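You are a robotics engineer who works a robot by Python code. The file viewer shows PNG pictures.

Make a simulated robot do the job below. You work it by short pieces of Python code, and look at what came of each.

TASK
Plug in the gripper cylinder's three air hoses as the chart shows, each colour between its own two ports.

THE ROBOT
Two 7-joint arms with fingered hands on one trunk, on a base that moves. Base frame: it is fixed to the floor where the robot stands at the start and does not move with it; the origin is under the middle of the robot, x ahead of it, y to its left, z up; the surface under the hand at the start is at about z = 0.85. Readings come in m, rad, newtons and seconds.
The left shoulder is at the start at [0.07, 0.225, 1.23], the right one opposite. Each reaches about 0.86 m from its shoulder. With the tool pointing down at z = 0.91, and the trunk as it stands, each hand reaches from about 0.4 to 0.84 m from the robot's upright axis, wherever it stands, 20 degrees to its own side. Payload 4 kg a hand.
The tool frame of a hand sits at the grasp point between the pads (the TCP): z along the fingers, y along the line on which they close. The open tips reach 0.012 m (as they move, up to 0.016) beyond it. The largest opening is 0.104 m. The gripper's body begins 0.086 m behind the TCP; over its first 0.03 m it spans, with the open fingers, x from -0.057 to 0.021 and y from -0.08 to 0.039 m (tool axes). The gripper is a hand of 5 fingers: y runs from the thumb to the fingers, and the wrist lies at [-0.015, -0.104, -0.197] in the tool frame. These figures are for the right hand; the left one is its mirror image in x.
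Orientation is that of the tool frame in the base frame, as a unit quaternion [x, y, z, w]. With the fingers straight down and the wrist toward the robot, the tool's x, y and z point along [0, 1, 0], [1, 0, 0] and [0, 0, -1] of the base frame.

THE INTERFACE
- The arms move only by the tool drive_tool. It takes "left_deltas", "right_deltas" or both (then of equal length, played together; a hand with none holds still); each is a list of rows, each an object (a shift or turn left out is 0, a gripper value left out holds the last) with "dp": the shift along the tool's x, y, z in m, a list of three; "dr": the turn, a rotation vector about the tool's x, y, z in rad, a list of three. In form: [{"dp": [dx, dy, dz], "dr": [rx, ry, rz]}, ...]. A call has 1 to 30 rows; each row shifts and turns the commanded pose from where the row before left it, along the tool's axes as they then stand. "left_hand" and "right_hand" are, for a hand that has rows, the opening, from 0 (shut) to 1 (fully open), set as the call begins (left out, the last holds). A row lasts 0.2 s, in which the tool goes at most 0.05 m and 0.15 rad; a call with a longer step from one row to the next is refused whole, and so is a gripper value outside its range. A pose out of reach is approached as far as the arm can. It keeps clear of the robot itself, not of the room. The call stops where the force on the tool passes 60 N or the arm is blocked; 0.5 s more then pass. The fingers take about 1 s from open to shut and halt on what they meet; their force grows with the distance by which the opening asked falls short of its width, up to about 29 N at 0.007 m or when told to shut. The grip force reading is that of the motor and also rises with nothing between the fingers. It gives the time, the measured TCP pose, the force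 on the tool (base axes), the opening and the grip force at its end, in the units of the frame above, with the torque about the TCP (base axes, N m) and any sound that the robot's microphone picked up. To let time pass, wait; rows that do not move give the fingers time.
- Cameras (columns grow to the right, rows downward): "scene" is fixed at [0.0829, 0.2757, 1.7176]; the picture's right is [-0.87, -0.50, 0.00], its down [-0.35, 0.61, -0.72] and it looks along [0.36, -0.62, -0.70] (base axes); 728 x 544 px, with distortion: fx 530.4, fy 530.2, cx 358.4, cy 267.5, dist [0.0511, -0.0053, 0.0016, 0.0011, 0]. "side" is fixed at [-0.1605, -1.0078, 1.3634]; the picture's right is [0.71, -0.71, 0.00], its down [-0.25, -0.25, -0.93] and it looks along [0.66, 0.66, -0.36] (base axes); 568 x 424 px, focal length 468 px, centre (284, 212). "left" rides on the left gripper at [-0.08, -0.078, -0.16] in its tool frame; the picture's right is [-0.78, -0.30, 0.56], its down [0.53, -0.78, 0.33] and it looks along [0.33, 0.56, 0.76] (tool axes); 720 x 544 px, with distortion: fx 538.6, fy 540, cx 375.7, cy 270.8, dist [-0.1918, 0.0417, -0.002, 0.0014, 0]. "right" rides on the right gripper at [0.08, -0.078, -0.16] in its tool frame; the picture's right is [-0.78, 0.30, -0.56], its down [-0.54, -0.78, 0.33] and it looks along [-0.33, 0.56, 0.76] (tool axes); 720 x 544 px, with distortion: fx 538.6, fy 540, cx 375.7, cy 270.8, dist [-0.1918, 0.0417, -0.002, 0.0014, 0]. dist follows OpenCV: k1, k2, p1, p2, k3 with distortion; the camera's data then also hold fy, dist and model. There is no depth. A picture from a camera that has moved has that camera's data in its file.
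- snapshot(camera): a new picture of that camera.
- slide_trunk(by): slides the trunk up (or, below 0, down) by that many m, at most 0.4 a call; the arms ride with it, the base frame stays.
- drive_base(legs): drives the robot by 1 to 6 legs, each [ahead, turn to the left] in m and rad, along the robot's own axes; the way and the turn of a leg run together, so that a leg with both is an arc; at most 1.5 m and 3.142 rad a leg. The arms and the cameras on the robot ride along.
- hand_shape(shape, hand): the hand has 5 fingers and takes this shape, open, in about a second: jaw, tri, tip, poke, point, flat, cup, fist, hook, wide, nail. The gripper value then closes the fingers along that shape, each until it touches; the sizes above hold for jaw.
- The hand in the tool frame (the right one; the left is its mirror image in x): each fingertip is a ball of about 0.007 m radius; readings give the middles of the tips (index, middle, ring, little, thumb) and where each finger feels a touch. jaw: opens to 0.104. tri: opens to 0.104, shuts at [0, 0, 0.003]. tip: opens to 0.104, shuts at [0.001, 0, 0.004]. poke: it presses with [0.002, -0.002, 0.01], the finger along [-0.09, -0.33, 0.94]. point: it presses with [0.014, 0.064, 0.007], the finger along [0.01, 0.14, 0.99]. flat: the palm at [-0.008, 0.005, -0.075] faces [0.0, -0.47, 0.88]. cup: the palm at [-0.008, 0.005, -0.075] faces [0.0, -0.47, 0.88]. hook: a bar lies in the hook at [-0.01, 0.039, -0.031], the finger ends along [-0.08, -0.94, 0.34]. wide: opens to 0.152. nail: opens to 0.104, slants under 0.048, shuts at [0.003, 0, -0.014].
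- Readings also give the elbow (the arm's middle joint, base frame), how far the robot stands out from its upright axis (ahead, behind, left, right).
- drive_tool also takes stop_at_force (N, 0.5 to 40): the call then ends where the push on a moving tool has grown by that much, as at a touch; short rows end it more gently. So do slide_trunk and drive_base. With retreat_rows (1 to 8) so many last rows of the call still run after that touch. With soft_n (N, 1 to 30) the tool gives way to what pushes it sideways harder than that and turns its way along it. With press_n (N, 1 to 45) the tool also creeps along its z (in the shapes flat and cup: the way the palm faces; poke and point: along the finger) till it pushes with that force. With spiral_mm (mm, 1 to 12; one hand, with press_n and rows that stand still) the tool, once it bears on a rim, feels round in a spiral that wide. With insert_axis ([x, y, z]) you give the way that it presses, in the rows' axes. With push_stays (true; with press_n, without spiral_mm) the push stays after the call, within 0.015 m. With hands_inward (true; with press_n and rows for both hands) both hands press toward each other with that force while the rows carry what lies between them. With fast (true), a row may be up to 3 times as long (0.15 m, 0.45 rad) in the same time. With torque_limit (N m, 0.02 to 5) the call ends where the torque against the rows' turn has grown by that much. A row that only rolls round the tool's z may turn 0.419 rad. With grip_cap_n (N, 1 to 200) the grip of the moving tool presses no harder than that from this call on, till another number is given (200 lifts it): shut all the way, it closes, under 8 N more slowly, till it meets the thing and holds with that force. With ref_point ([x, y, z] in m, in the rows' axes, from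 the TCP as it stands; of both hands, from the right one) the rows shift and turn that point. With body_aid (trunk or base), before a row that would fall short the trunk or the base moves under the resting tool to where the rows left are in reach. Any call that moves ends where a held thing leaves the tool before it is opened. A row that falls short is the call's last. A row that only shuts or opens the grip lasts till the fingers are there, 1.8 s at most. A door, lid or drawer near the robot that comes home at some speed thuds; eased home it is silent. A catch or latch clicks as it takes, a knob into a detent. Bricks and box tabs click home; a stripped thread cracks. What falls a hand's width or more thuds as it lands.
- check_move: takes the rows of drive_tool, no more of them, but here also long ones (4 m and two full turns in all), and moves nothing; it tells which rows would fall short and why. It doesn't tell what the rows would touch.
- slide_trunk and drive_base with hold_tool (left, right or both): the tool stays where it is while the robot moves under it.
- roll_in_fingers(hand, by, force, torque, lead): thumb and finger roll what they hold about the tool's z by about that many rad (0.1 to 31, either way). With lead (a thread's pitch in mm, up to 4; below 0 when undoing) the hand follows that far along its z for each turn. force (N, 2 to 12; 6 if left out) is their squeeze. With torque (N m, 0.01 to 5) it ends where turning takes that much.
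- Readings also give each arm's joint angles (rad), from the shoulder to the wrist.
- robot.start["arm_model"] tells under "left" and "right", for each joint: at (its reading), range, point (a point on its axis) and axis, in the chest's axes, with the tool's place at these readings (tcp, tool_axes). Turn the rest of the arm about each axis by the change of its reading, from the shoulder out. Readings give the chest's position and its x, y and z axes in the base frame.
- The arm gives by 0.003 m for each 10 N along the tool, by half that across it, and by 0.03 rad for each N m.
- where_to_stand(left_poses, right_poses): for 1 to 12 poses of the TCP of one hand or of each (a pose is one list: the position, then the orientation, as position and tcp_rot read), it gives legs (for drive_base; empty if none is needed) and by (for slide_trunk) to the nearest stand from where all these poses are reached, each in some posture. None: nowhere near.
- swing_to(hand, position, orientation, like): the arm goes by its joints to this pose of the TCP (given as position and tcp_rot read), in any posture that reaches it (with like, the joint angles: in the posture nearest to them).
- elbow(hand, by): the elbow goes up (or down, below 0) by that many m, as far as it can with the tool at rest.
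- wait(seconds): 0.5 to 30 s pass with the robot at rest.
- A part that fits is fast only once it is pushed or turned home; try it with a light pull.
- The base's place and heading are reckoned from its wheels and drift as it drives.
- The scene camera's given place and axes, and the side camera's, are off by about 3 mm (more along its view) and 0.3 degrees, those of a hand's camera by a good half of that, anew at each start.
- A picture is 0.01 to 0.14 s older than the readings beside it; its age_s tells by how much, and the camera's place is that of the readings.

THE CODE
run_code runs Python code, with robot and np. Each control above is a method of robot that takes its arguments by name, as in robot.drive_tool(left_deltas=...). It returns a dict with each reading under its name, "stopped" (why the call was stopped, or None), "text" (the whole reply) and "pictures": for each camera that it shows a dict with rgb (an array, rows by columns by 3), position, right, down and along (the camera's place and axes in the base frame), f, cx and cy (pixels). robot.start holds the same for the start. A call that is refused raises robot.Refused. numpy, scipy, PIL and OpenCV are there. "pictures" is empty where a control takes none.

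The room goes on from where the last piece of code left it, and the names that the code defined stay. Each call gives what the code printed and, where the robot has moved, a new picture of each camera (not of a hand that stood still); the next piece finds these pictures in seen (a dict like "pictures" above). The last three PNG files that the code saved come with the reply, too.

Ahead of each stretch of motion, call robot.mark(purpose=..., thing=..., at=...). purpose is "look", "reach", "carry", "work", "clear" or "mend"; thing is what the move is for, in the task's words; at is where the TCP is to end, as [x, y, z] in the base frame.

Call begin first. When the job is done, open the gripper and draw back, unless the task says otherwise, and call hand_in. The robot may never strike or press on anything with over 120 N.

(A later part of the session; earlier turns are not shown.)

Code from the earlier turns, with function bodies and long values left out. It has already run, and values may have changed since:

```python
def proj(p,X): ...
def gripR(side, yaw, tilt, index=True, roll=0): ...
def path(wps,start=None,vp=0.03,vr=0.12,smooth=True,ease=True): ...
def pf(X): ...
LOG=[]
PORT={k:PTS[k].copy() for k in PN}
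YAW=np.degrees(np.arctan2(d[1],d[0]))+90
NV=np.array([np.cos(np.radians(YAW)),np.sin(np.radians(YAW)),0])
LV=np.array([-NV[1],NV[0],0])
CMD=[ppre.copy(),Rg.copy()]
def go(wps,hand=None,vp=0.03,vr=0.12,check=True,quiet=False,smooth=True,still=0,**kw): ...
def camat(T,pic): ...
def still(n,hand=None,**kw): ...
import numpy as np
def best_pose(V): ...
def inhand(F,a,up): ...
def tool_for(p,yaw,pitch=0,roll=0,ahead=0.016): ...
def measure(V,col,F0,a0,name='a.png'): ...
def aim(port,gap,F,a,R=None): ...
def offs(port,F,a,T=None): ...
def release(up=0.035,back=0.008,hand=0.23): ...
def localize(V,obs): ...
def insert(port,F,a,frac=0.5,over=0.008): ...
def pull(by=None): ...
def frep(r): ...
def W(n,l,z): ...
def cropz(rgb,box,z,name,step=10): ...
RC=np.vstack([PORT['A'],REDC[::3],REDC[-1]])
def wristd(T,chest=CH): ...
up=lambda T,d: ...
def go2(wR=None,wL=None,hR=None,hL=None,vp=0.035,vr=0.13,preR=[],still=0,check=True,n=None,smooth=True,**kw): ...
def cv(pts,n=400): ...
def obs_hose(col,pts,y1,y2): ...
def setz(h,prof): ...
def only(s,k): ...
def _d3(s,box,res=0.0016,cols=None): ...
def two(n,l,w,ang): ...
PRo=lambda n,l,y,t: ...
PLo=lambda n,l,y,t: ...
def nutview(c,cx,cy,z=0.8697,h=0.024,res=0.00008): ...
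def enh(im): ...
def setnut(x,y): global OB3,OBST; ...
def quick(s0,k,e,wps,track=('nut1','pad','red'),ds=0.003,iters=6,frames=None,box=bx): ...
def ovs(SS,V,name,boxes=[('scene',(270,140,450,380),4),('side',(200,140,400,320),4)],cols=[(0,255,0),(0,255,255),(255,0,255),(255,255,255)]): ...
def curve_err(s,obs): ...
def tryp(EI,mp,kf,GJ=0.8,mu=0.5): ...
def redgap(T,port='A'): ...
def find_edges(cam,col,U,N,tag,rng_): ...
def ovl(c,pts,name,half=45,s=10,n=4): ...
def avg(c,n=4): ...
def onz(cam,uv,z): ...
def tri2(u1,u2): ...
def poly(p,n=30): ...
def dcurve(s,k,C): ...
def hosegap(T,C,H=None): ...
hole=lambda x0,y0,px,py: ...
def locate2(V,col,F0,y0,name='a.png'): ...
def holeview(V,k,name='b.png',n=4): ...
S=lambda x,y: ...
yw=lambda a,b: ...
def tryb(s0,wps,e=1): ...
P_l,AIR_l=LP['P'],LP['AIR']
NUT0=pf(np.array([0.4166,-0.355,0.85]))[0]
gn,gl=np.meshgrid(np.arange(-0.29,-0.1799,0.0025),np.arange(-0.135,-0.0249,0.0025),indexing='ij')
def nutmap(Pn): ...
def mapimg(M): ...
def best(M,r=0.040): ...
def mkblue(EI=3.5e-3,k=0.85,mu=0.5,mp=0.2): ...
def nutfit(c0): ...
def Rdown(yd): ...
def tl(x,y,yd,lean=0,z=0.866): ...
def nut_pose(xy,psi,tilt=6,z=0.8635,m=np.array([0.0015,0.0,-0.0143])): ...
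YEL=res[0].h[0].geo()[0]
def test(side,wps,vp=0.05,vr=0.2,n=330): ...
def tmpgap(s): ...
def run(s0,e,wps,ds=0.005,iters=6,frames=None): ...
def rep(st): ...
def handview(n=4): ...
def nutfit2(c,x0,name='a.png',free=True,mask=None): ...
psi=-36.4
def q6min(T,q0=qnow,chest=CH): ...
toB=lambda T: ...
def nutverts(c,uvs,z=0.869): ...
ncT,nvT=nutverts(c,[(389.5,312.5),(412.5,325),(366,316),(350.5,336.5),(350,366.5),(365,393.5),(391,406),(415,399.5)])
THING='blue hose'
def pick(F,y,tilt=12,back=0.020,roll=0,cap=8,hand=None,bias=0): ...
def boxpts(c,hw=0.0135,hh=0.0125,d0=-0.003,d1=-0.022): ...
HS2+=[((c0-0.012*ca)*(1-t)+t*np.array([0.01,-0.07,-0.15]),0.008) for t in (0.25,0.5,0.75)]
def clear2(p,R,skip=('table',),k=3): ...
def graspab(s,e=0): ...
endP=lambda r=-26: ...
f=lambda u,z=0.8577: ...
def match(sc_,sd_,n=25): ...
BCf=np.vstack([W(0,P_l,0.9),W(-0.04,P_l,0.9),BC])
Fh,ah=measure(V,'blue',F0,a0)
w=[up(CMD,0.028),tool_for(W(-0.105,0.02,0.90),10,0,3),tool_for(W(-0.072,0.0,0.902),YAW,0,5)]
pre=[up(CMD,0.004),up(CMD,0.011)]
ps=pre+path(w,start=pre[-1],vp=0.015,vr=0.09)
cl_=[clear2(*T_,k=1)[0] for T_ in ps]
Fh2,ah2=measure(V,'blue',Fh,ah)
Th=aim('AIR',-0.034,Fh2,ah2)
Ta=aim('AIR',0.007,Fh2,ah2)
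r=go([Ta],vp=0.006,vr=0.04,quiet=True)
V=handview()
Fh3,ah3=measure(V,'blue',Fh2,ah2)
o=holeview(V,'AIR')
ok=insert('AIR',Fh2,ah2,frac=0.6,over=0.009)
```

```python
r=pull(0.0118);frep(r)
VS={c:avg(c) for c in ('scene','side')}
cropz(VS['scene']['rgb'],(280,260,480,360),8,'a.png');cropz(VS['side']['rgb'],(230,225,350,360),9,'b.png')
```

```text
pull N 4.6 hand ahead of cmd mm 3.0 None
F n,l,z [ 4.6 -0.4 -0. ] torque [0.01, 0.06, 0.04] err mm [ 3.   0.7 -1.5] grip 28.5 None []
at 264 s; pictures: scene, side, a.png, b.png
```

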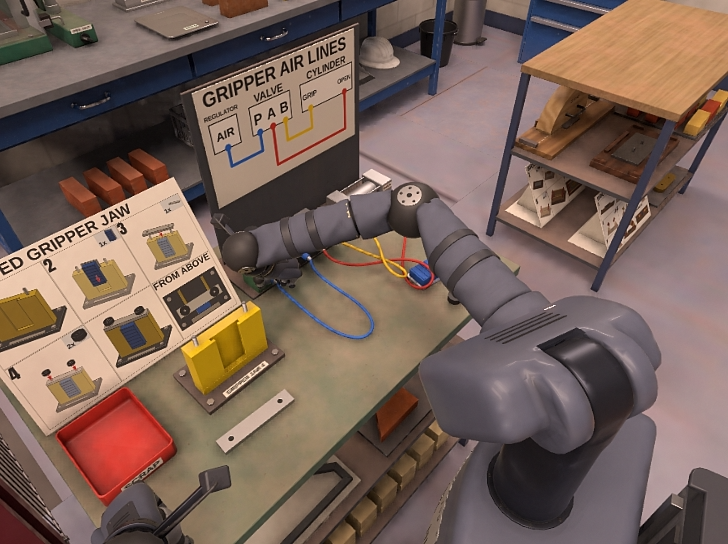

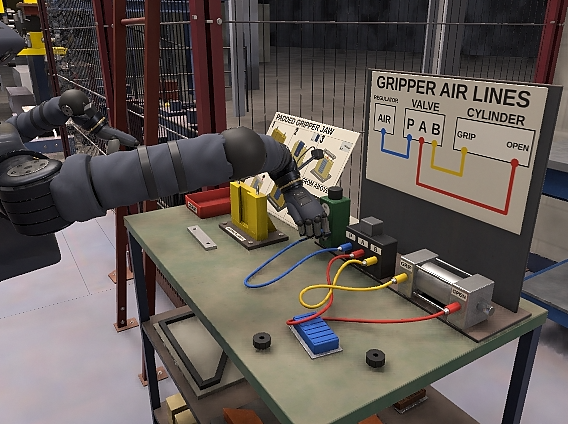

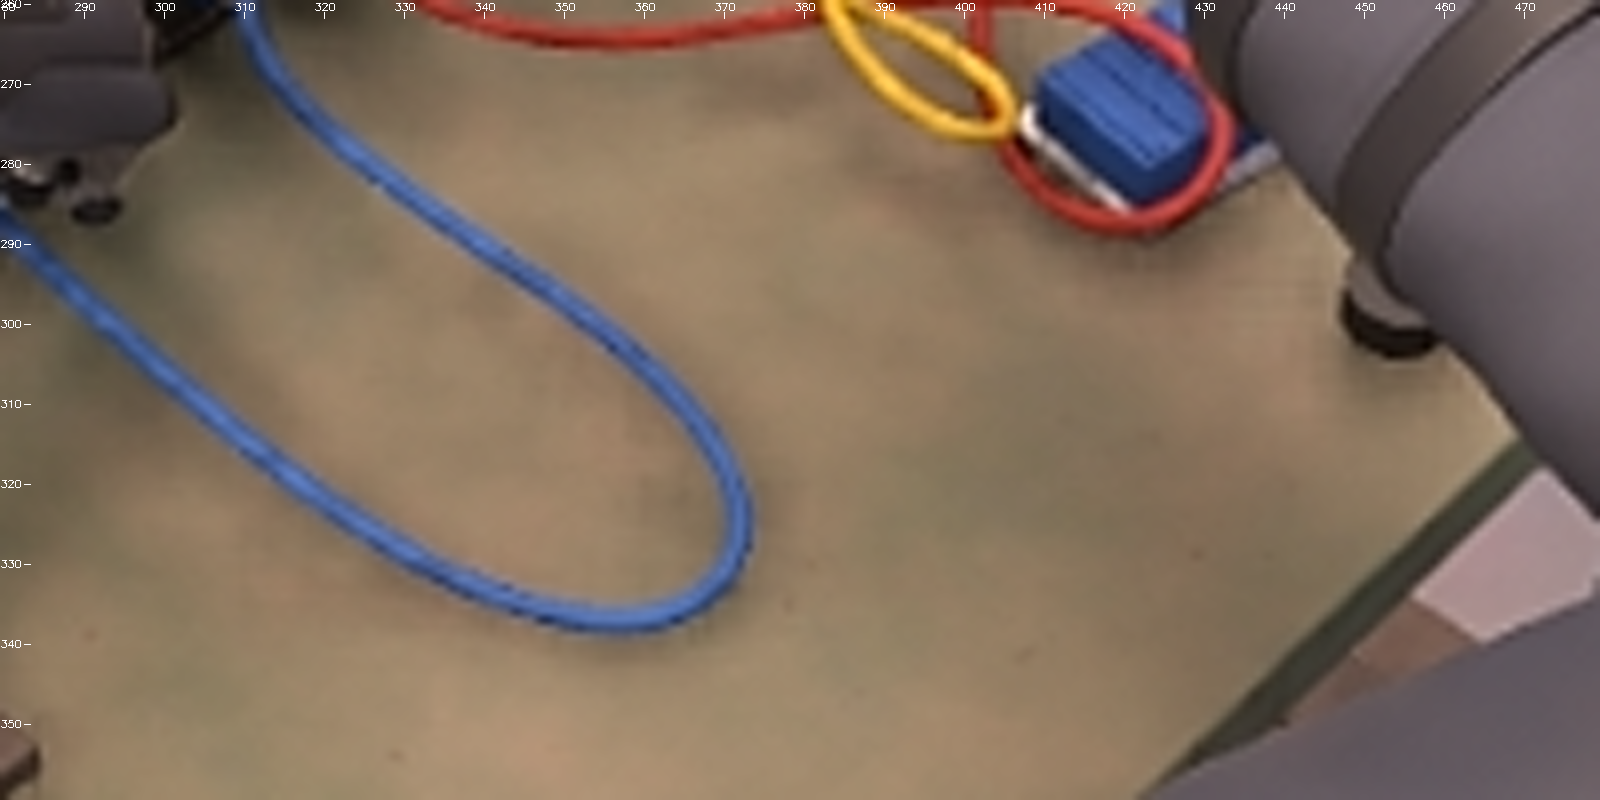

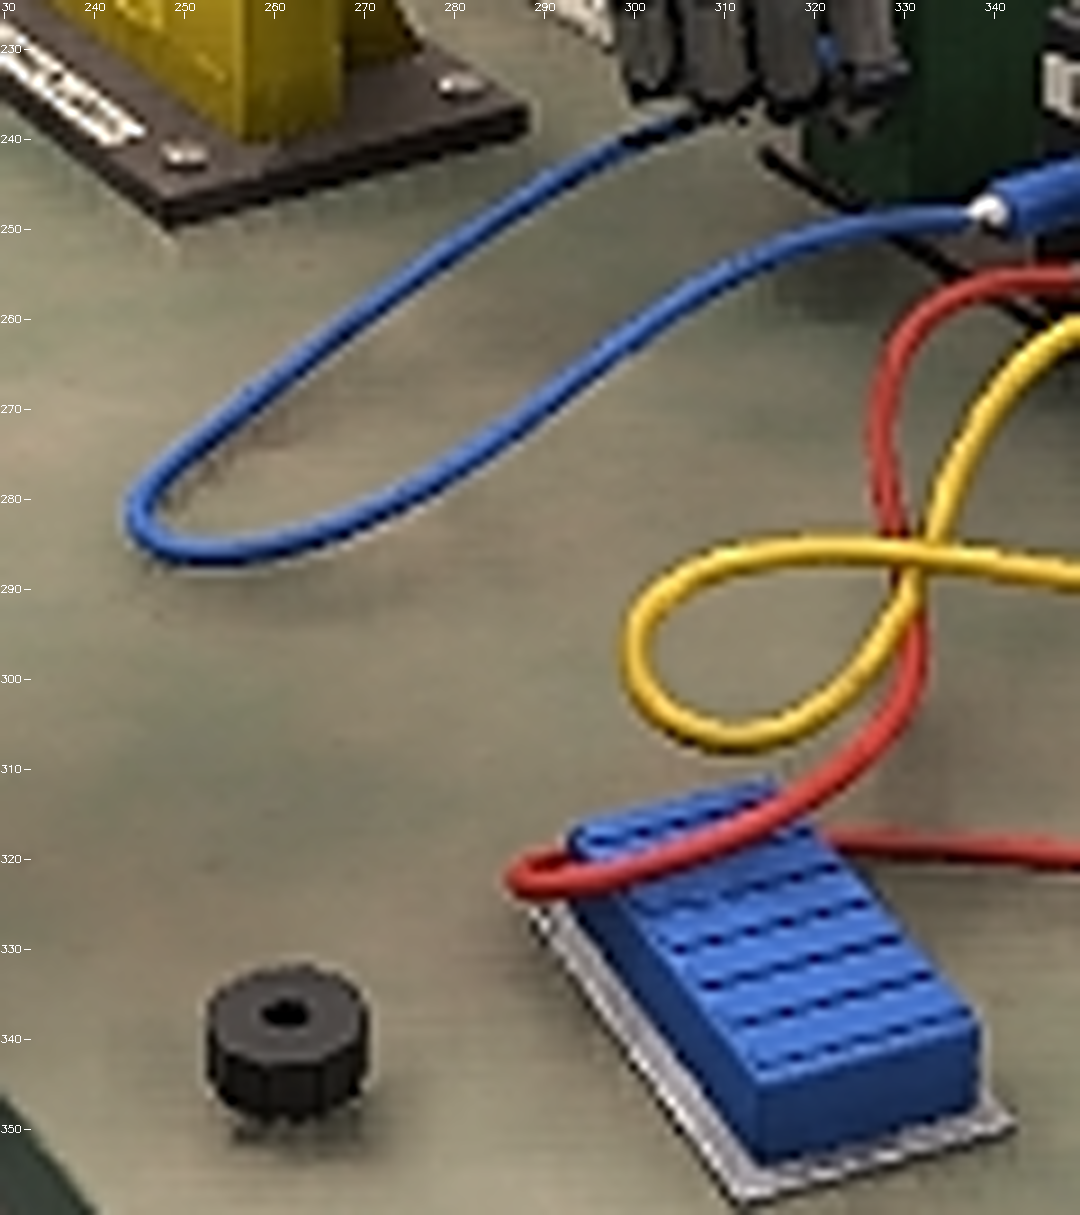

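```python
sc_=np.array([(250,20),(290,95),(370,170),(470,238),(570,305),(660,380),(720,455),(740,520),(725,575),(680,610),(610,620),(520,605),(420,565),(300,482),(180,385),(60,275)])/8+[280,260]-0.5
sd_=np.array([(960,215),(860,225),(750,260),(630,335),(520,420),(420,485),(320,535),(230,553),(170,548),(138,520),(155,480),(220,428),(330,340),(450,248),(560,178),(660,130)])/9+[230,225]-0.5
BC=match(sc_,sd_,31);print(pf(BC).round(3))
Bd=pf(np.vstack([np.linspace(BC[i],BC[i+1],6) for i in range(len(BC)-1)]))
d2=np.hypot(gn[...,None]-Bd[:,0],gl[...,None]-Bd[:,1]).min(2)-0.016-0.0035
dist0=np.hypot(gn-NUT0[0],gl-NUT0[1])
for gap in (0.002,0.005,0.008):
    m=np.where((d2>gap)&(gl<-0.08),dist0,1);i=np.unravel_index(m.argmin(),m.shape);print(gap,round(gn[i],4),round(gl[i],4),round(m[i],4))
```

```text
[[-0.043 -0.092  0.9  ]
 [-0.061 -0.083  0.899]
 [-0.077 -0.079  0.897]
 [-0.092 -0.079  0.894]
 [-0.107 -0.079  0.892]
 [-0.121 -0.082  0.889]
 [-0.135 -0.084  0.885]
 [-0.149 -0.087  0.882]
 [-0.162 -0.09   0.878]
 [-0.175 -0.092  0.874]
 [-0.189 -0.093  0.871]
 [-0.204 -0.093  0.867]
 [-0.217 -0.091  0.863]
 [-0.23  -0.086  0.86 ]
 [-0.242 -0.076  0.856]
 [-0.252 -0.057  0.862]
 [-0.247 -0.047  0.855]
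 [-0.239 -0.036  0.854]
 [-0.228 -0.028  0.854]
 [-0.216 -0.021  0.854]
 [-0.204 -0.016  0.855]
 [-0.191 -0.012  0.857]
 [-0.178 -0.008  0.86 ]
 [-0.165 -0.005  0.864]
 [-0.152 -0.003  0.869]
 [-0.14  -0.001  0.873]
 [-0.127  0.001  0.877]
 [-0.112  0.002  0.881]
 [-0.099  0.003  0.885]
 [-0.085  0.004  0.888]
 [-0.069  0.003  0.891]]
0.002 -0.25 -0.0975 0.0213
0.005 -0.255 -0.0975 0.0248
0.008 -0.2575 -0.1 0.0284
at 264 s; pictures: none, as the robot has not moved
```

```python
FIN=W(-0.256,-0.099,0)[:2]
T0=(CMD[0]+0.002*NV,CMD[1]);zt=CMD[1][:,2]
BCf=np.vstack([W(0,P_l,0.9),BC,W(-0.04,0,0.9),W(0,0,0.9)])
HSn=[((np.array(c_)+[0,np.sign(c_[1])*0.008,0]) if i in (0,1,2,5,6) else np.array(c_),r_) for i,(c_,r_) in enumerate(HS2)]
PADP=np.array([[0.378,-0.557,0.877]])+np.array([[np.cos(1.19)*a_-np.sin(1.19)*b_,np.sin(1.19)*a_+np.cos(1.19)*b_,0] for a_,b_ in ((.045,.023),(.045,-.023),(-.045,-.023),(-.045,.023),(.045,.023))])
for tilt in (-8,-3,3):
    Tt=nut_pose(ncT,34.1,tilt,z=0.863,m=np.array([0.0022,-0.0004,-0.0143]));Tf=nut_pose(FIN,34.1,tilt,z=0.863,m=np.array([0.0022,-0.0004,-0.0143]))
    w1=[(T0[0]-0.022*zt-0.010*NV,T0[1]),(W(-0.09,-0.03,0.945),gripR('right',-6,10,True,2)),(W(-0.24,-0.2,0.925),gripR('right',18,tilt,True,0)),up(Tt,0.042)]
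    mid=(W(-0.305,-0.17,0.868),Tt[1])
    print(tilt,[round(wristd(T_),3) for T_ in (up(Tt,0.042),Tt,mid,Tf,up(Tf,0.05))],hosegap(Tt,RC,HSn),hosegap(Tt,PADP,HSn),hosegap(Tf,BCf,HSn))
    print(test('right',w1+[Tt,up(Tt,0.018),mid,up(Tf,0.016),Tf,up(Tf,0.05)],vp=0.04,vr=0.14))
```

```text
-8 [np.float64(0.258), np.float64(0.266), np.float64(0.243), np.float64(0.286), np.float64(0.278)] (0.0268, 6) (0.0138, 6) (0.0213, 1)
19 rows: every row is in reach
-3 [np.float64(0.256), np.float64(0.264), np.float64(0.235), np.float64(0.275), np.float64(0.267)] (0.0289, 6) (0.0153, 6) (0.0213, 1)
19 rows: right hand would fall short: row 15 (row 15: joint 4 at its end (1 is at the shoulder); short by 0.029 m and 0.0 rad; another posture of the arm reaches the last pose; with body_aid the robot looks for a place from which the rows are in reach)
3 [np.float64(0.255), np.float64(0.264), np.float64(0.228), np.float64(0.264), np.float64(0.254)] (0.0314, 6) (0.0171, 6) (0.0213, 1)
19 rows: right hand would fall short: row 14, 15 (row 14: joint 4 at its end (1 is at the shoulder); short by 0.007 m and 0.0 rad; another posture of the arm reaches the last pose; with body_aid the robot looks for a place from which the rows are in reach)
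at 264 s; pictures: scene, side
```

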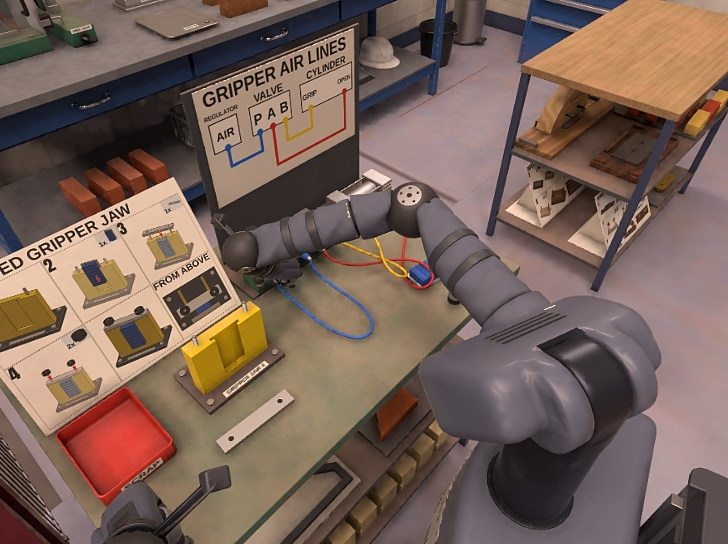

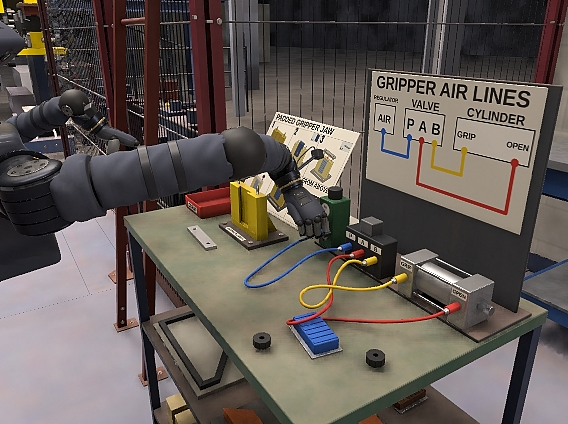

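```python
tilt=-10;mm=np.array([0.0022,-0.0004,-0.0143])
Tt=nut_pose(ncT,34.1,tilt,z=0.863,m=mm);Tf=nut_pose(FIN,34.1,tilt,z=0.863,m=mm)
w1=[(T0[0]-0.022*zt-0.010*NV,T0[1]),(W(-0.09,-0.03,0.945),gripR('right',-6,10,True,2)),(W(-0.23,-0.19,0.93),gripR('right',16,-5,True,0)),(up(Tt,0.06)[0]+0.015*NV+0.01*LV,gripR('right',31,tilt,True,0)),up(Tt,0.042)]
mid=(W(-0.293,-0.175,0.875),Tt[1]);w2=[up(Tt,0.024),mid,up(Tf,0.022),up(Tf,0.005)]
for T_ in path(w1,start=T0,vp=0.028,vr=0.12)+path(w2,start=Tt,vp=0.02,vr=0.1): print(pf(T_[0])[0].round(3),clear2(*T_,k=1),hosegap(T_,RC,HSn)[0],hosegap(T_,PADP,HSn)[0],hosegap(T_,YEL,HSn)[0],hosegap(T_,BCf,HSn)[0],round(wristd(T_),3))
print(test('right',w1+[Tt]+w2+[Tf,up(Tf,0.05)],vp=0.03,vr=0.14))
```

```text
[-0.027 -0.001  0.895] [('reg', 0.02, 0)] 0.0665 0.2371 0.1129 0.0195 0.529
[-0.045 -0.007  0.913] [('reg', 0.039, 0)] 0.0666 0.2275 0.1138 0.0267 0.509
[-0.066 -0.017  0.928] [('reg', 0.06, 1)] 0.0687 0.2165 0.1145 0.0383 0.487
[-0.086 -0.029  0.941] [('valve', 0.078, 5)] 0.0697 0.206 0.1161 0.0496 0.466
[-0.105 -0.047  0.943] [('valve', 0.094, 5)] 0.0663 0.188 0.1087 0.0524 0.446
[-0.123 -0.068  0.941] [('valve', 0.109, 5)] 0.0624 0.1664 0.0985 0.0557 0.426
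[-0.141 -0.089  0.939] [('valve', 0.124, 5)] 0.0613 0.1444 0.0903 0.0633 0.407
[-0.16  -0.11   0.938] [('valve', 0.138, 6)] 0.0608 0.1226 0.0756 0.0625 0.389
[-0.178 -0.13   0.936] [('valve', 0.152, 6)] 0.0599 0.1023 0.0609 0.0659 0.372
[-0.196 -0.151  0.934] [('valve', 0.166, 6)] 0.0592 0.0843 0.0525 0.0735 0.356
[-0.214 -0.172  0.932] [('valve', 0.181, 6)] 0.0613 0.0701 0.0492 0.0842 0.342
[-0.233 -0.191  0.929] [('cyl', 0.196, 6)] 0.0658 0.0605 0.0498 0.0969 0.327
[-0.254 -0.208  0.924] [('cyl', 0.213, 6)] 0.0552 0.0508 0.0515 0.1124 0.308
[-0.276 -0.224  0.918] [('cyl', 0.23, 6)] 0.046 0.0457 0.0577 0.1317 0.29
[-0.298 -0.24   0.912] [('cyl', 0.249, 6)] 0.0414 0.044 0.0691 0.1542 0.275
[-0.316 -0.254  0.9  ] [('cyl', 0.265, 6)] 0.0409 0.0405 0.08 0.1735 0.263
[-0.325 -0.259  0.891] [('cyl', 0.272, 6)] 0.0407 0.0381 0.0846 0.1806 0.259
[-0.324 -0.259  0.859] [('cyl', 0.272, 6)] 0.0292 0.0181 0.0727 0.1512 0.265
[-0.322 -0.253  0.872] [('cyl', 0.27, 6)] 0.0267 0.027 0.0714 0.1602 0.261
[-0.316 -0.237  0.874] [('jaw', 0.254, 16)] 0.0166 0.025 0.0599 0.1535 0.257
[-0.309 -0.219  0.874] [('jaw', 0.236, 16)] 0.0132 0.0218 0.0494 0.1376 0.256
[-0.303 -0.201  0.874] [('jaw', 0.218, 16)] 0.0179 0.0188 0.0418 0.1212 0.255
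[-0.296 -0.183  0.875] [('jaw', 0.201, 16)] 0.0278 0.0262 0.0348 0.1039 0.257
[-0.288 -0.165  0.874] [('jaw', 0.184, 16)] 0.0385 0.0395 0.033 0.0866 0.26
[-0.28  -0.147  0.874] [('jaw', 0.166, 16)] 0.0502 0.0554 0.0381 0.0697 0.266
[-0.272 -0.13   0.873] [('jaw', 0.15, 16)] 0.0648 0.0726 0.0464 0.0539 0.273
[-0.264 -0.113  0.871] [('jaw', 0.134, 16)] 0.0736 0.0853 0.0558 0.0386 0.281
[-0.259 -0.103  0.863] [('jaw', 0.123, 16)] 0.0734 0.0901 0.0607 0.0253 0.287
[-0.259 -0.103  0.854] [('jaw', 0.12, 16)] 0.0726 0.0883 0.0603 0.0219 0.289
26 rows: every row is in reach
at 264 s; pictures: scene, side
```

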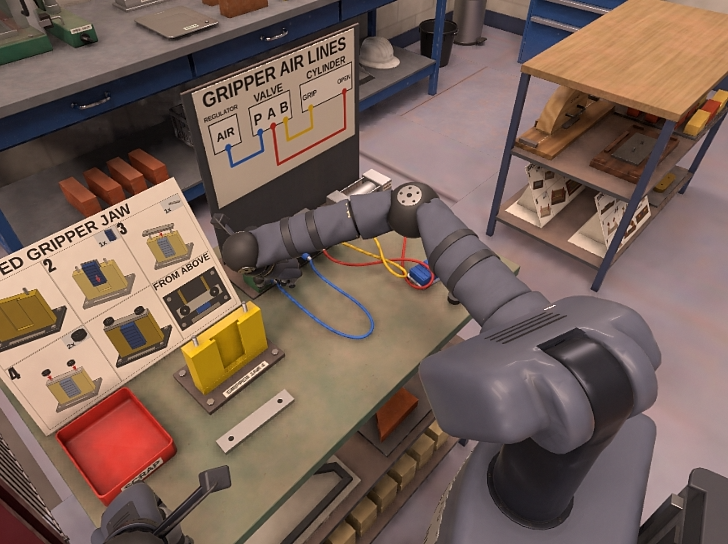

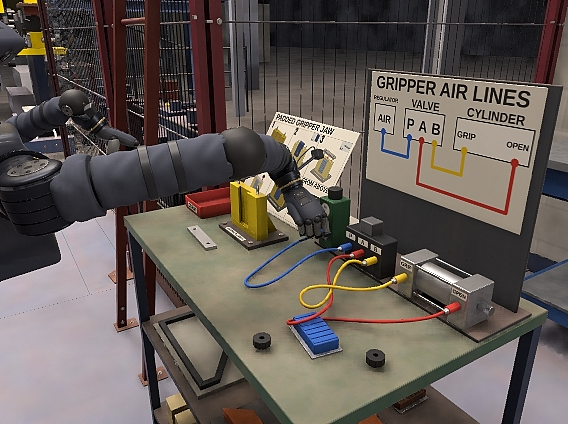

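```python
print(test('right',w1+[Tt]+w2+[Tf,up(Tf,0.05),(np.array([0.43,-0.36,1.0]),gripR('right',25,0,True,0))],vp=0.03,vr=0.14))
r=release(hand=0.25);print(r['right_opening'],r['right_gripper_force'],r['stopped'])
if r['right_opening']>0.019:
    robot.mark(purpose='mend',thing='nut set aside for the blue hose',at=[float(x) for x in w1[-1][0]])
    r=go(w1,hand=0.42,vp=0.025,vr=0.11)
    V=handview();T=best_pose(V);print((T[0]-CMD[0])*1e3);CMD[:]=[(2*T[0]+CMD[0])/3,T[1]];c=camat(CMD,V['right'])
    cropz(V['right']['rgb'],(260,290,440,480),5,'b.png')
```

```text
29 rows: every row is in reach
0.0268 0.1 None
stopped None t 269.7
  right_position [0.2911, -0.5067, 0.8934]
  right_tcp_rot [0.952, 0.292, -0.084, 0.025]
  right_contact_force [-0.9, -0.1, -0.2]
  right_torque [-0.01, 0.03, -0.01]
  right_opening 0.0425
  right_gripper_force 0.0
  right_joint angles [1.991, 1.993, -1.986, 2.442, -2.372, 1.724, -1.841]
  right_elbow [-0.0344, -0.5311, 1.0572]
  chest position [0.0008, 0.0001, 1.115]
  tips [0.0012, 0.0295, -0.0141] [0.0004, -0.0284, -0.015]
  > right joints allow a turn about the tool's z of: [0.524, -0.873]
  cmd [ 0.2899 -0.508   0.8913] read-cmd mm [1.2 1.3 2.1] rot [ 0.6  1.7 -0.1]
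[1.2584 0.4626 2.3166]
at 270 s; pictures: scene, right, side, b.png
```

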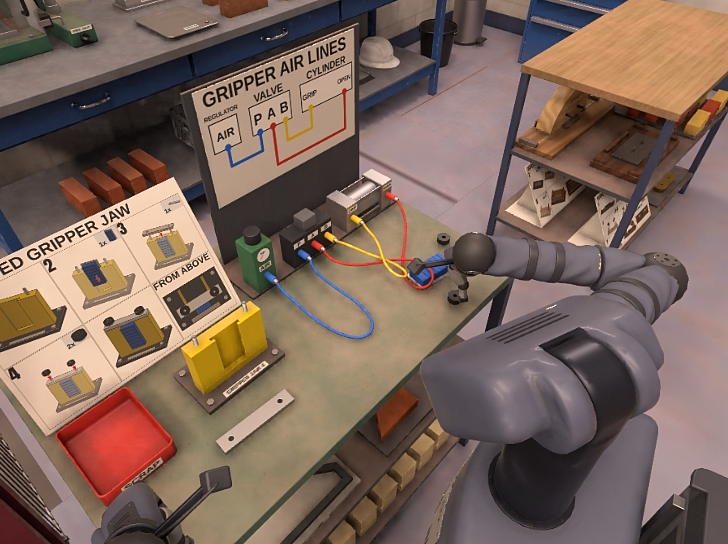

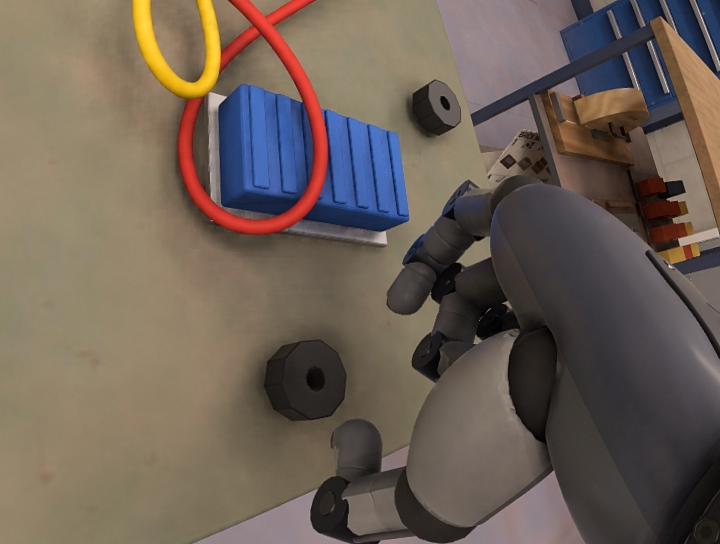

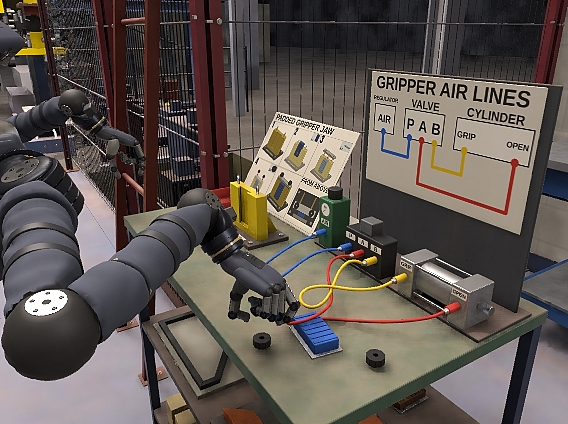

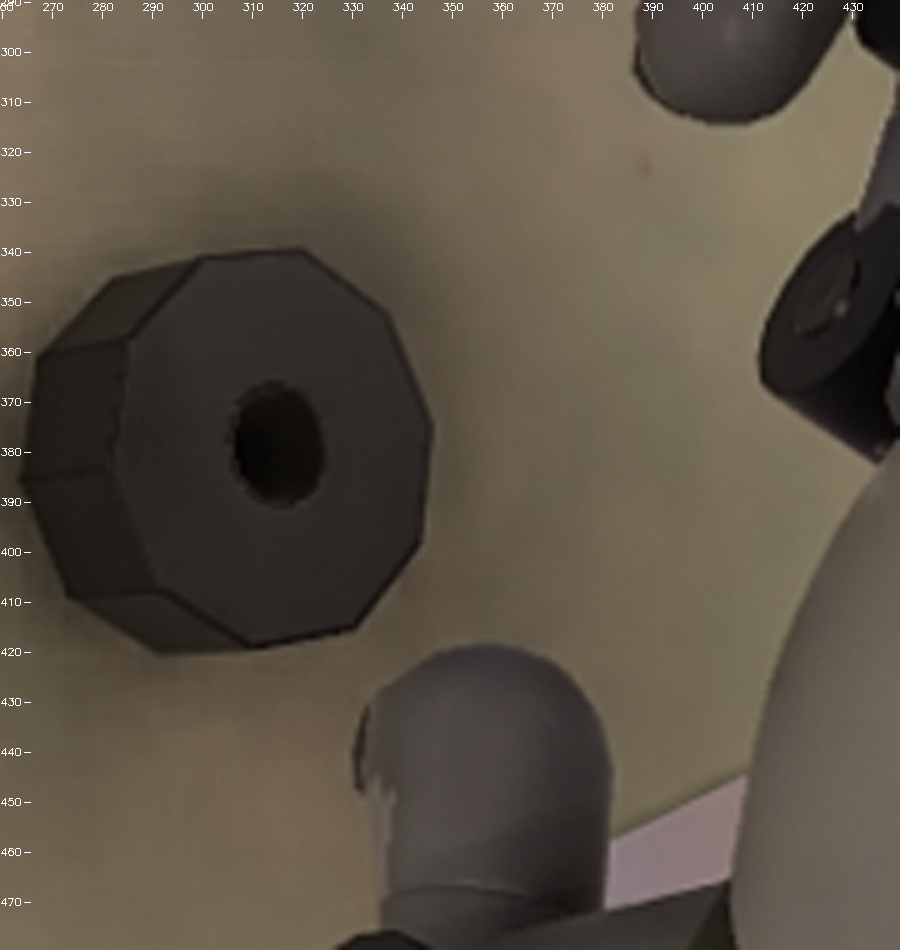

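```python
xn=nutfit2(c,(ncT[0],ncT[1],-1.9))
assert np.linalg.norm(xn[:2]-ncT)<0.004 and abs(xn[2]+1.9)<5
psi=xn[2]+36
Tt=nut_pose(xn[:2],psi,tilt,z=0.863,m=mm)
robot.mark(purpose='mend',thing='nut set aside for the blue hose',at=[float(x) for x in Tt[0]])
r=go([up(Tt,0.02),Tt],vp=0.008,vr=0.08,stop_at_force=3.0,quiet=True,smooth=False);print(r['stopped'],r['right_position'],Tt[0],r.get('right_touch'))
if r['stopped'] is None:
    r=still(2,hand=0.2,grip_cap_n=5)
V=handview();c=camat(CMD,V['right']);cropz(V['right']['rgb'],(290,250,470,460),5,'b.png')
```

```text
nut [ 0.2895 -0.5132 -2.3363  0.0171  0.8562] vertex mod 36: 33.7 cost 9.1 120
Traceback (most recent call last):
  File "code240", line 2, in <module>
    assert np.linalg.norm(xn[:2]-ncT)<0.004 and abs(xn[2]+1.9)<5
           ^^^^^^^^^^^^^^^^^^^^^^^^^^^^^^^^^^^^^^^^^^^^^^^^^^^^^
AssertionError
at 270 s; pictures: a.png
```

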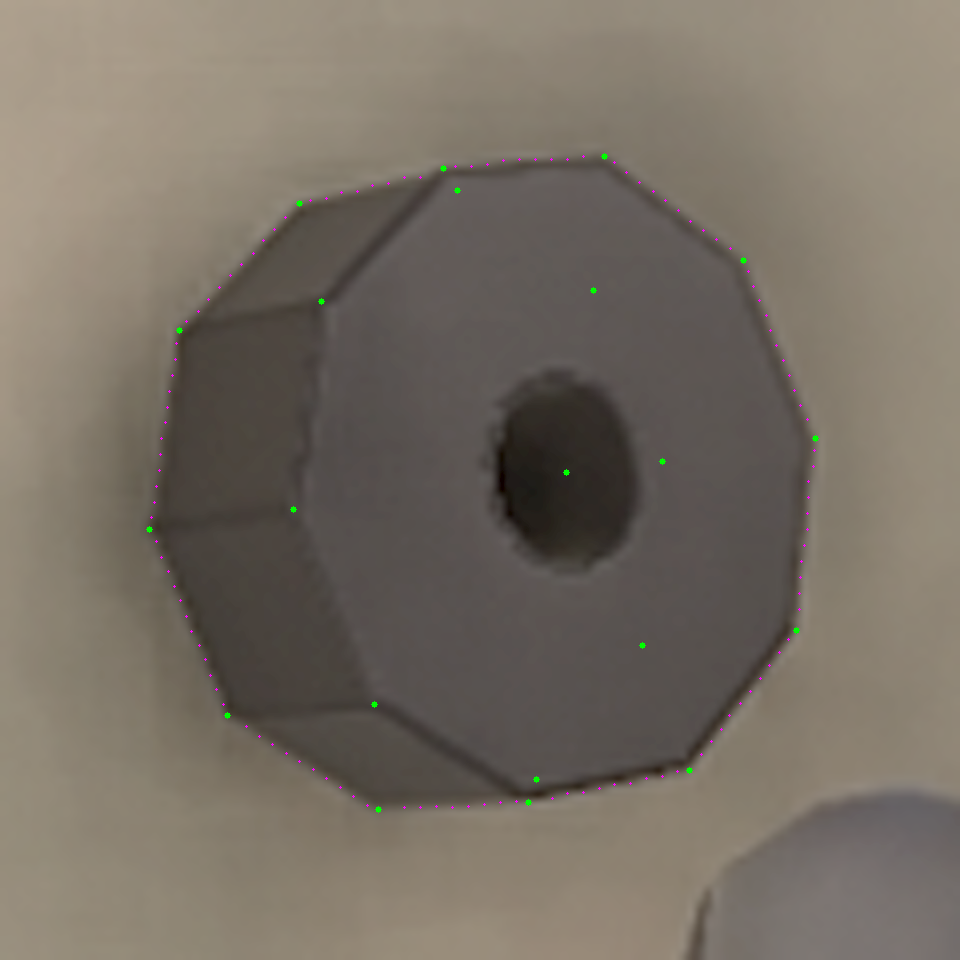

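```python
nc2,nv2=nutverts(c,[(300,341),(320,339.3),(337,352.5),(346,375),(343.7,398),(330.7,415.3),(310,419),(291.3,407),(281.7,383),(285,357)])
print(ncT,nvT)
assert np.linalg.norm(nc2-ncT)<0.003 and abs(nv2+1.9)<5
psi=nv2+36
Tt=nut_pose(nc2,psi,tilt,z=0.863,m=mm)
robot.mark(purpose='mend',thing='nut set aside for the blue hose',at=[float(x) for x in Tt[0]])
r=go([up(Tt,0.02),Tt],vp=0.008,vr=0.08,stop_at_force=3.0,quiet=True,smooth=False);print(r['stopped'],r['right_position'],Tt[0],r.get('right_touch'))
if r['stopped'] is None:
    r=still(2,hand=0.2,grip_cap_n=5)
V=handview();c=camat(CMD,V['right']);cropz(V['right']['rgb'],(290,250,470,460),5,'b.png')
```

```text
centre [ 0.2928 -0.504   0.0157] vertex -2.5
[ 0.2935 -0.505 ] -1.9375273143291138
None [0.289, -0.5073, 0.8502] [ 0.2892 -0.5069  0.8493] None
stopped None t 273.3
  right_position [0.289, -0.5072, 0.8504]
  right_tcp_rot [0.954, 0.287, -0.085, 0.026]
  right_contact_force [0.2, -0.7, 0.4]
  right_torque [0.05, 0.0, -0.01]
  right_opening 0.027
  right_gripper_force 5.2
  right_joint angles [1.908, 1.981, -2.105, 2.417, -2.485, 1.609, -1.733]
  right_elbow [-0.0327, -0.5369, 1.0663]
  chest position [0.0006, 0.0001, 1.115]
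  tips [0.0023, 0.0194, -0.0141] [0.0021, -0.0219, -0.0153]
  > right_mean force: [-0.22, 0.18, 0.19]
  > right_touch: [[0.0022, 0.016, -0.0136], -, -, -, [0.0023, -0.0162, -0.0152]]
  > right joints allow a turn about the tool's z of: [0.698, -0.873]
at 273 s; pictures: scene, right, side, b.png
```

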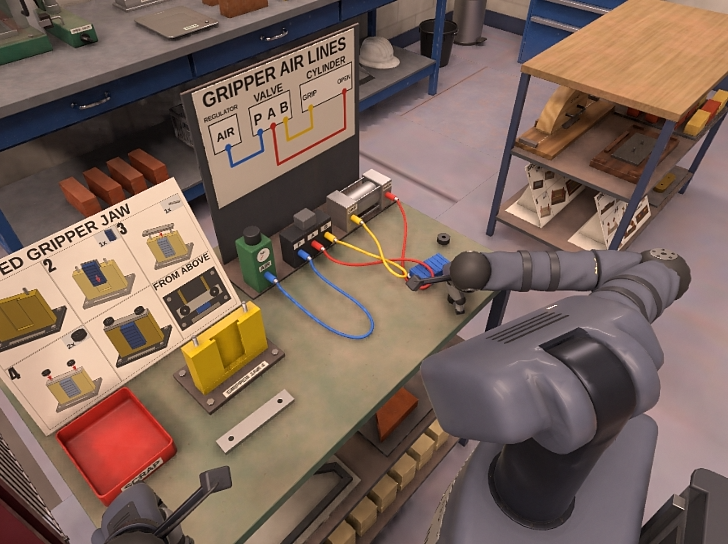

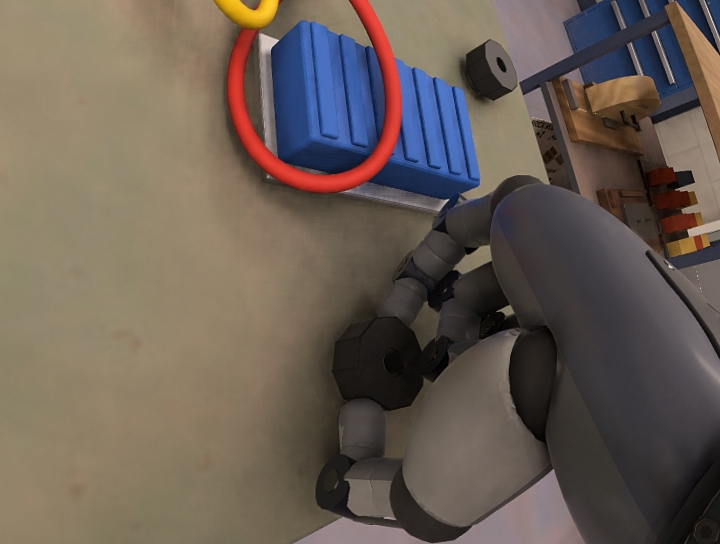

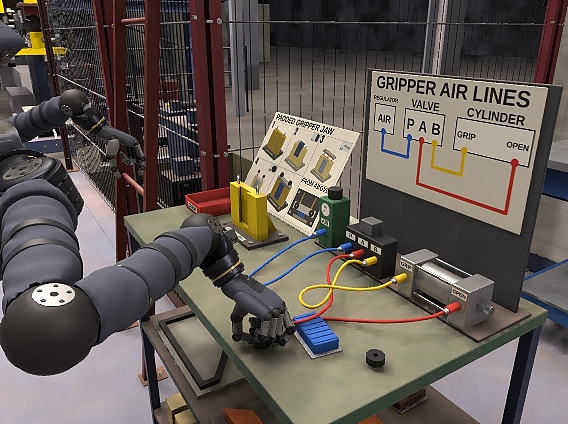

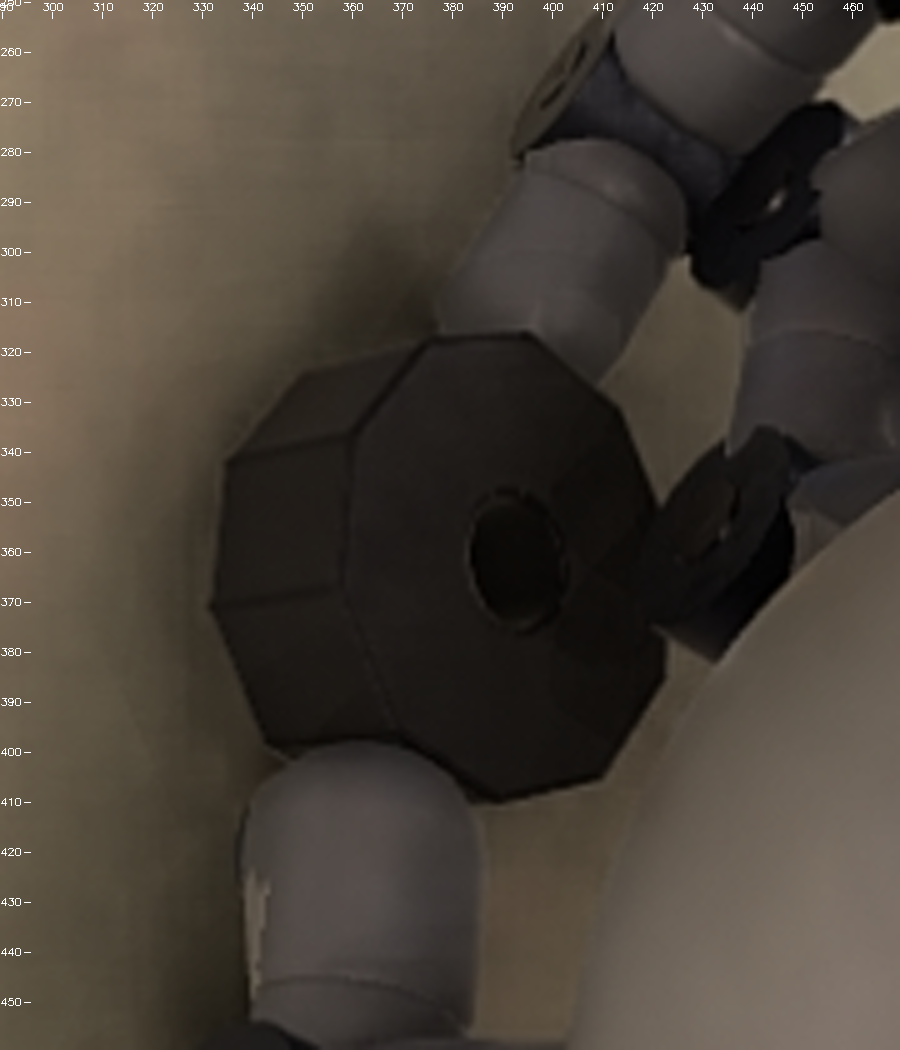

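```python
nc3,nv3=nutverts(c,[(375,316.7),(395,316),(413,331.5),(360,336),(358,367),(370,396),(390,410),(410,405),(422.5,385)])
mN=CMD[1].T@(np.r_[nc3,0.863]-CMD[0]);print(mN)
Tf=nut_pose(FIN,psi+(-1.8-nv3),tilt,z=0.863,m=mN)
w2=[up(CMD,0.026),(W(-0.293,-0.175,0.878),CMD[1]),up(Tf,0.024),up(Tf,0.006)]
pre=[up(CMD,0.004),up(CMD,0.011)]
robot.mark(purpose='mend',thing='nut set aside for the blue hose',at=[float(x) for x in Tf[0]])
r=go2(wR=w2,preR=pre,vp=0.02,vr=0.09)
V=handview();cropz(V['right']['rgb'],(200,220,480,470),4,'b.png')
```

```text
centre [ 0.2931 -0.5031  0.0156] vertex -2.2
[ 0.0029 -0.001  -0.0144]
right [0.3877, -0.3712, 0.8552] err mm [-1.8  0.5 -0.1] rot [3. 7. 2.] F [0.2, 0.1, 0.2] nail 0.027 q [1.794, 1.239, -2.063, 2.334, -2.196, 1.773, -1.117] elbow [0.1918, -0.5306, 1.1336]
left [0.4207, 0.1674, 0.9986] err mm [ 0.7 -2.6 -1.4] rot [-1.  4. -7.] F [0.1, -0.1, -0.6] tip 0.0463 q [1.267, 1.133, -0.92, 2.384, 1.325, -1.401, 1.038] elbow [0.2204, 0.5185, 1.0813]
rows 14 stopped None t 276.5 [] [0.0006, -0.0001, 1.115]
at 277 s; pictures: scene, right, side, b.png
```

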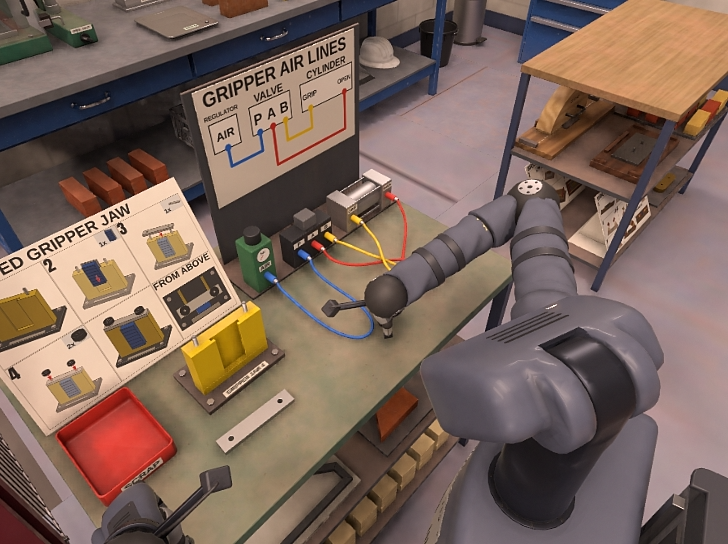

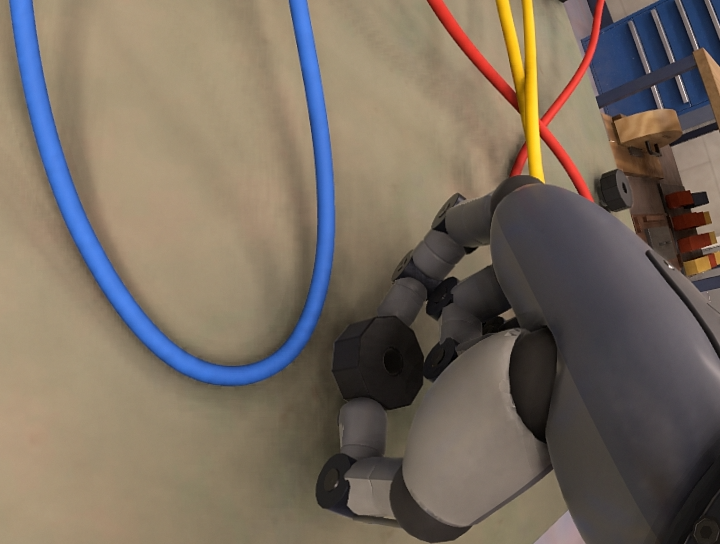

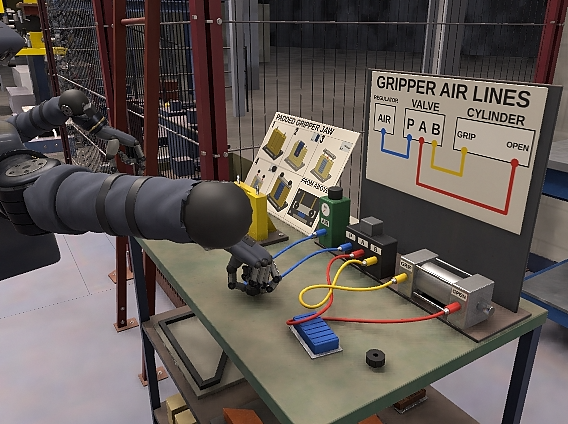

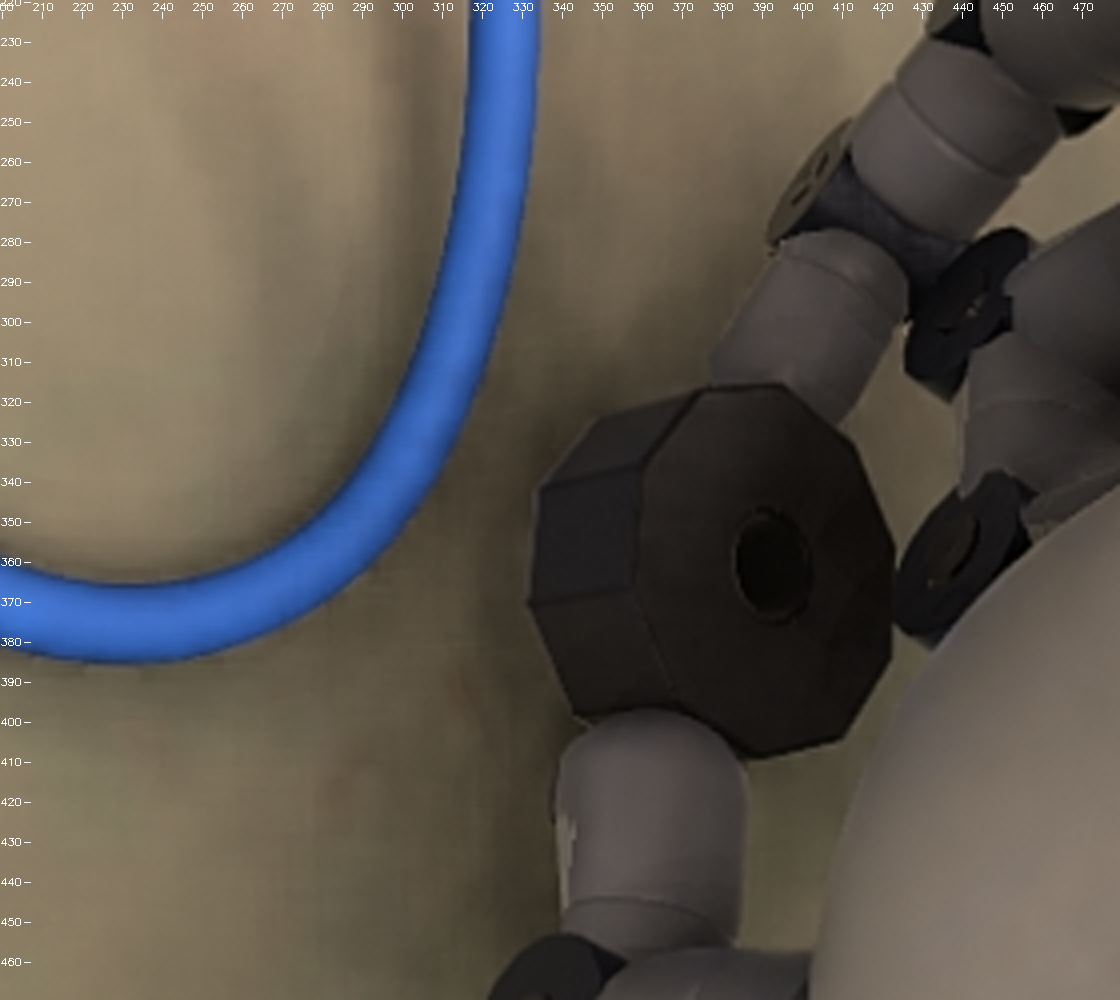

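```python
r=go([up(CMD,-0.009)],vp=0.002,stop_at_force=1.5,quiet=True,smooth=False);print(r['stopped'],r['right_position'],r['right_contact_force'])
if r['right_position'][2]<0.8515:
    r=still(2,hand=0.42)
V=handview();T=best_pose(V);CMD[:]=[(2*T[0]+CMD[0])/3,T[1]];c=camat(CMD,V['right']);cropz(V['right']['rgb'],(290,250,470,460),5,'b.png')
for p_,ps_,t_ in (((0.44,-0.50,1.0),34,10),((0.42,-0.48,1.0),34,5),((0.46,-0.47,1.0),34,15)):
    Te=(np.array(p_),gripR('right',ps_,t_,True,0));ce=camat(Te,V['right'])
    print(p_,round(wristd(Te),3),test('right',[up(CMD,0.04),Te],vp=0.025,vr=0.1),proj(ce,np.array([PORT[k] for k in ('AIR','P','A','B','GRIP','OPEN')])).round().tolist())
```

```text
stopped in row 5 (right hand): the force on the tool changed by as much as was asked; the commanded pose now lies on the row's line, as far along as the tool got [0.3882, -0.3719, 0.8494] [-0.1, -0.2, 0.7]
stopped None t 279.6
  right_position [0.3882, -0.3719, 0.8492]
  right_tcp_rot [0.952, 0.292, -0.086, 0.022]
  right_contact_force [-0.6, -0.2, -0.3]
  right_torque [-0.04, 0.0, 0.04]
  right_opening 0.0433
  right_gripper_force 0.2
  right_joint angles [1.78, 1.237, -2.066, 2.33, -2.21, 1.763, -1.11]
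  right_elbow [0.1938, -0.5296, 1.1316]
  chest position [0.0006, 0.0001, 1.115]
  tips [0.0007, 0.0292, -0.0131] [0.0011, -0.0299, -0.0145]
  > right_mean force: [-0.23, 0.14, 0.25]
  > right joints allow a turn about the tool's z of: [4.538, -1.396]
(0.44, -0.5, 1.0) 0.354 9 rows: every row is in reach [[-208.0, 184.0], [-8.0, 160.0], [68.0, 151.0], [140.0, 144.0], [276.0, 133.0], [427.0, 125.0]]
(0.42, -0.48, 1.0) 0.333 8 rows: every row is in reach [[-213.0, 101.0], [0.0, 95.0], [76.0, 91.0], [147.0, 90.0], [278.0, 90.0], [421.0, 95.0]]
(0.46, -0.47, 1.0) 0.346 9 rows: every row is in reach [[-102.0, 226.0], [71.0, 193.0], [142.0, 182.0], [210.0, 172.0], [336.0, 154.0], [478.0, 138.0]]
at 280 s; pictures: scene, right, side, b.png
```

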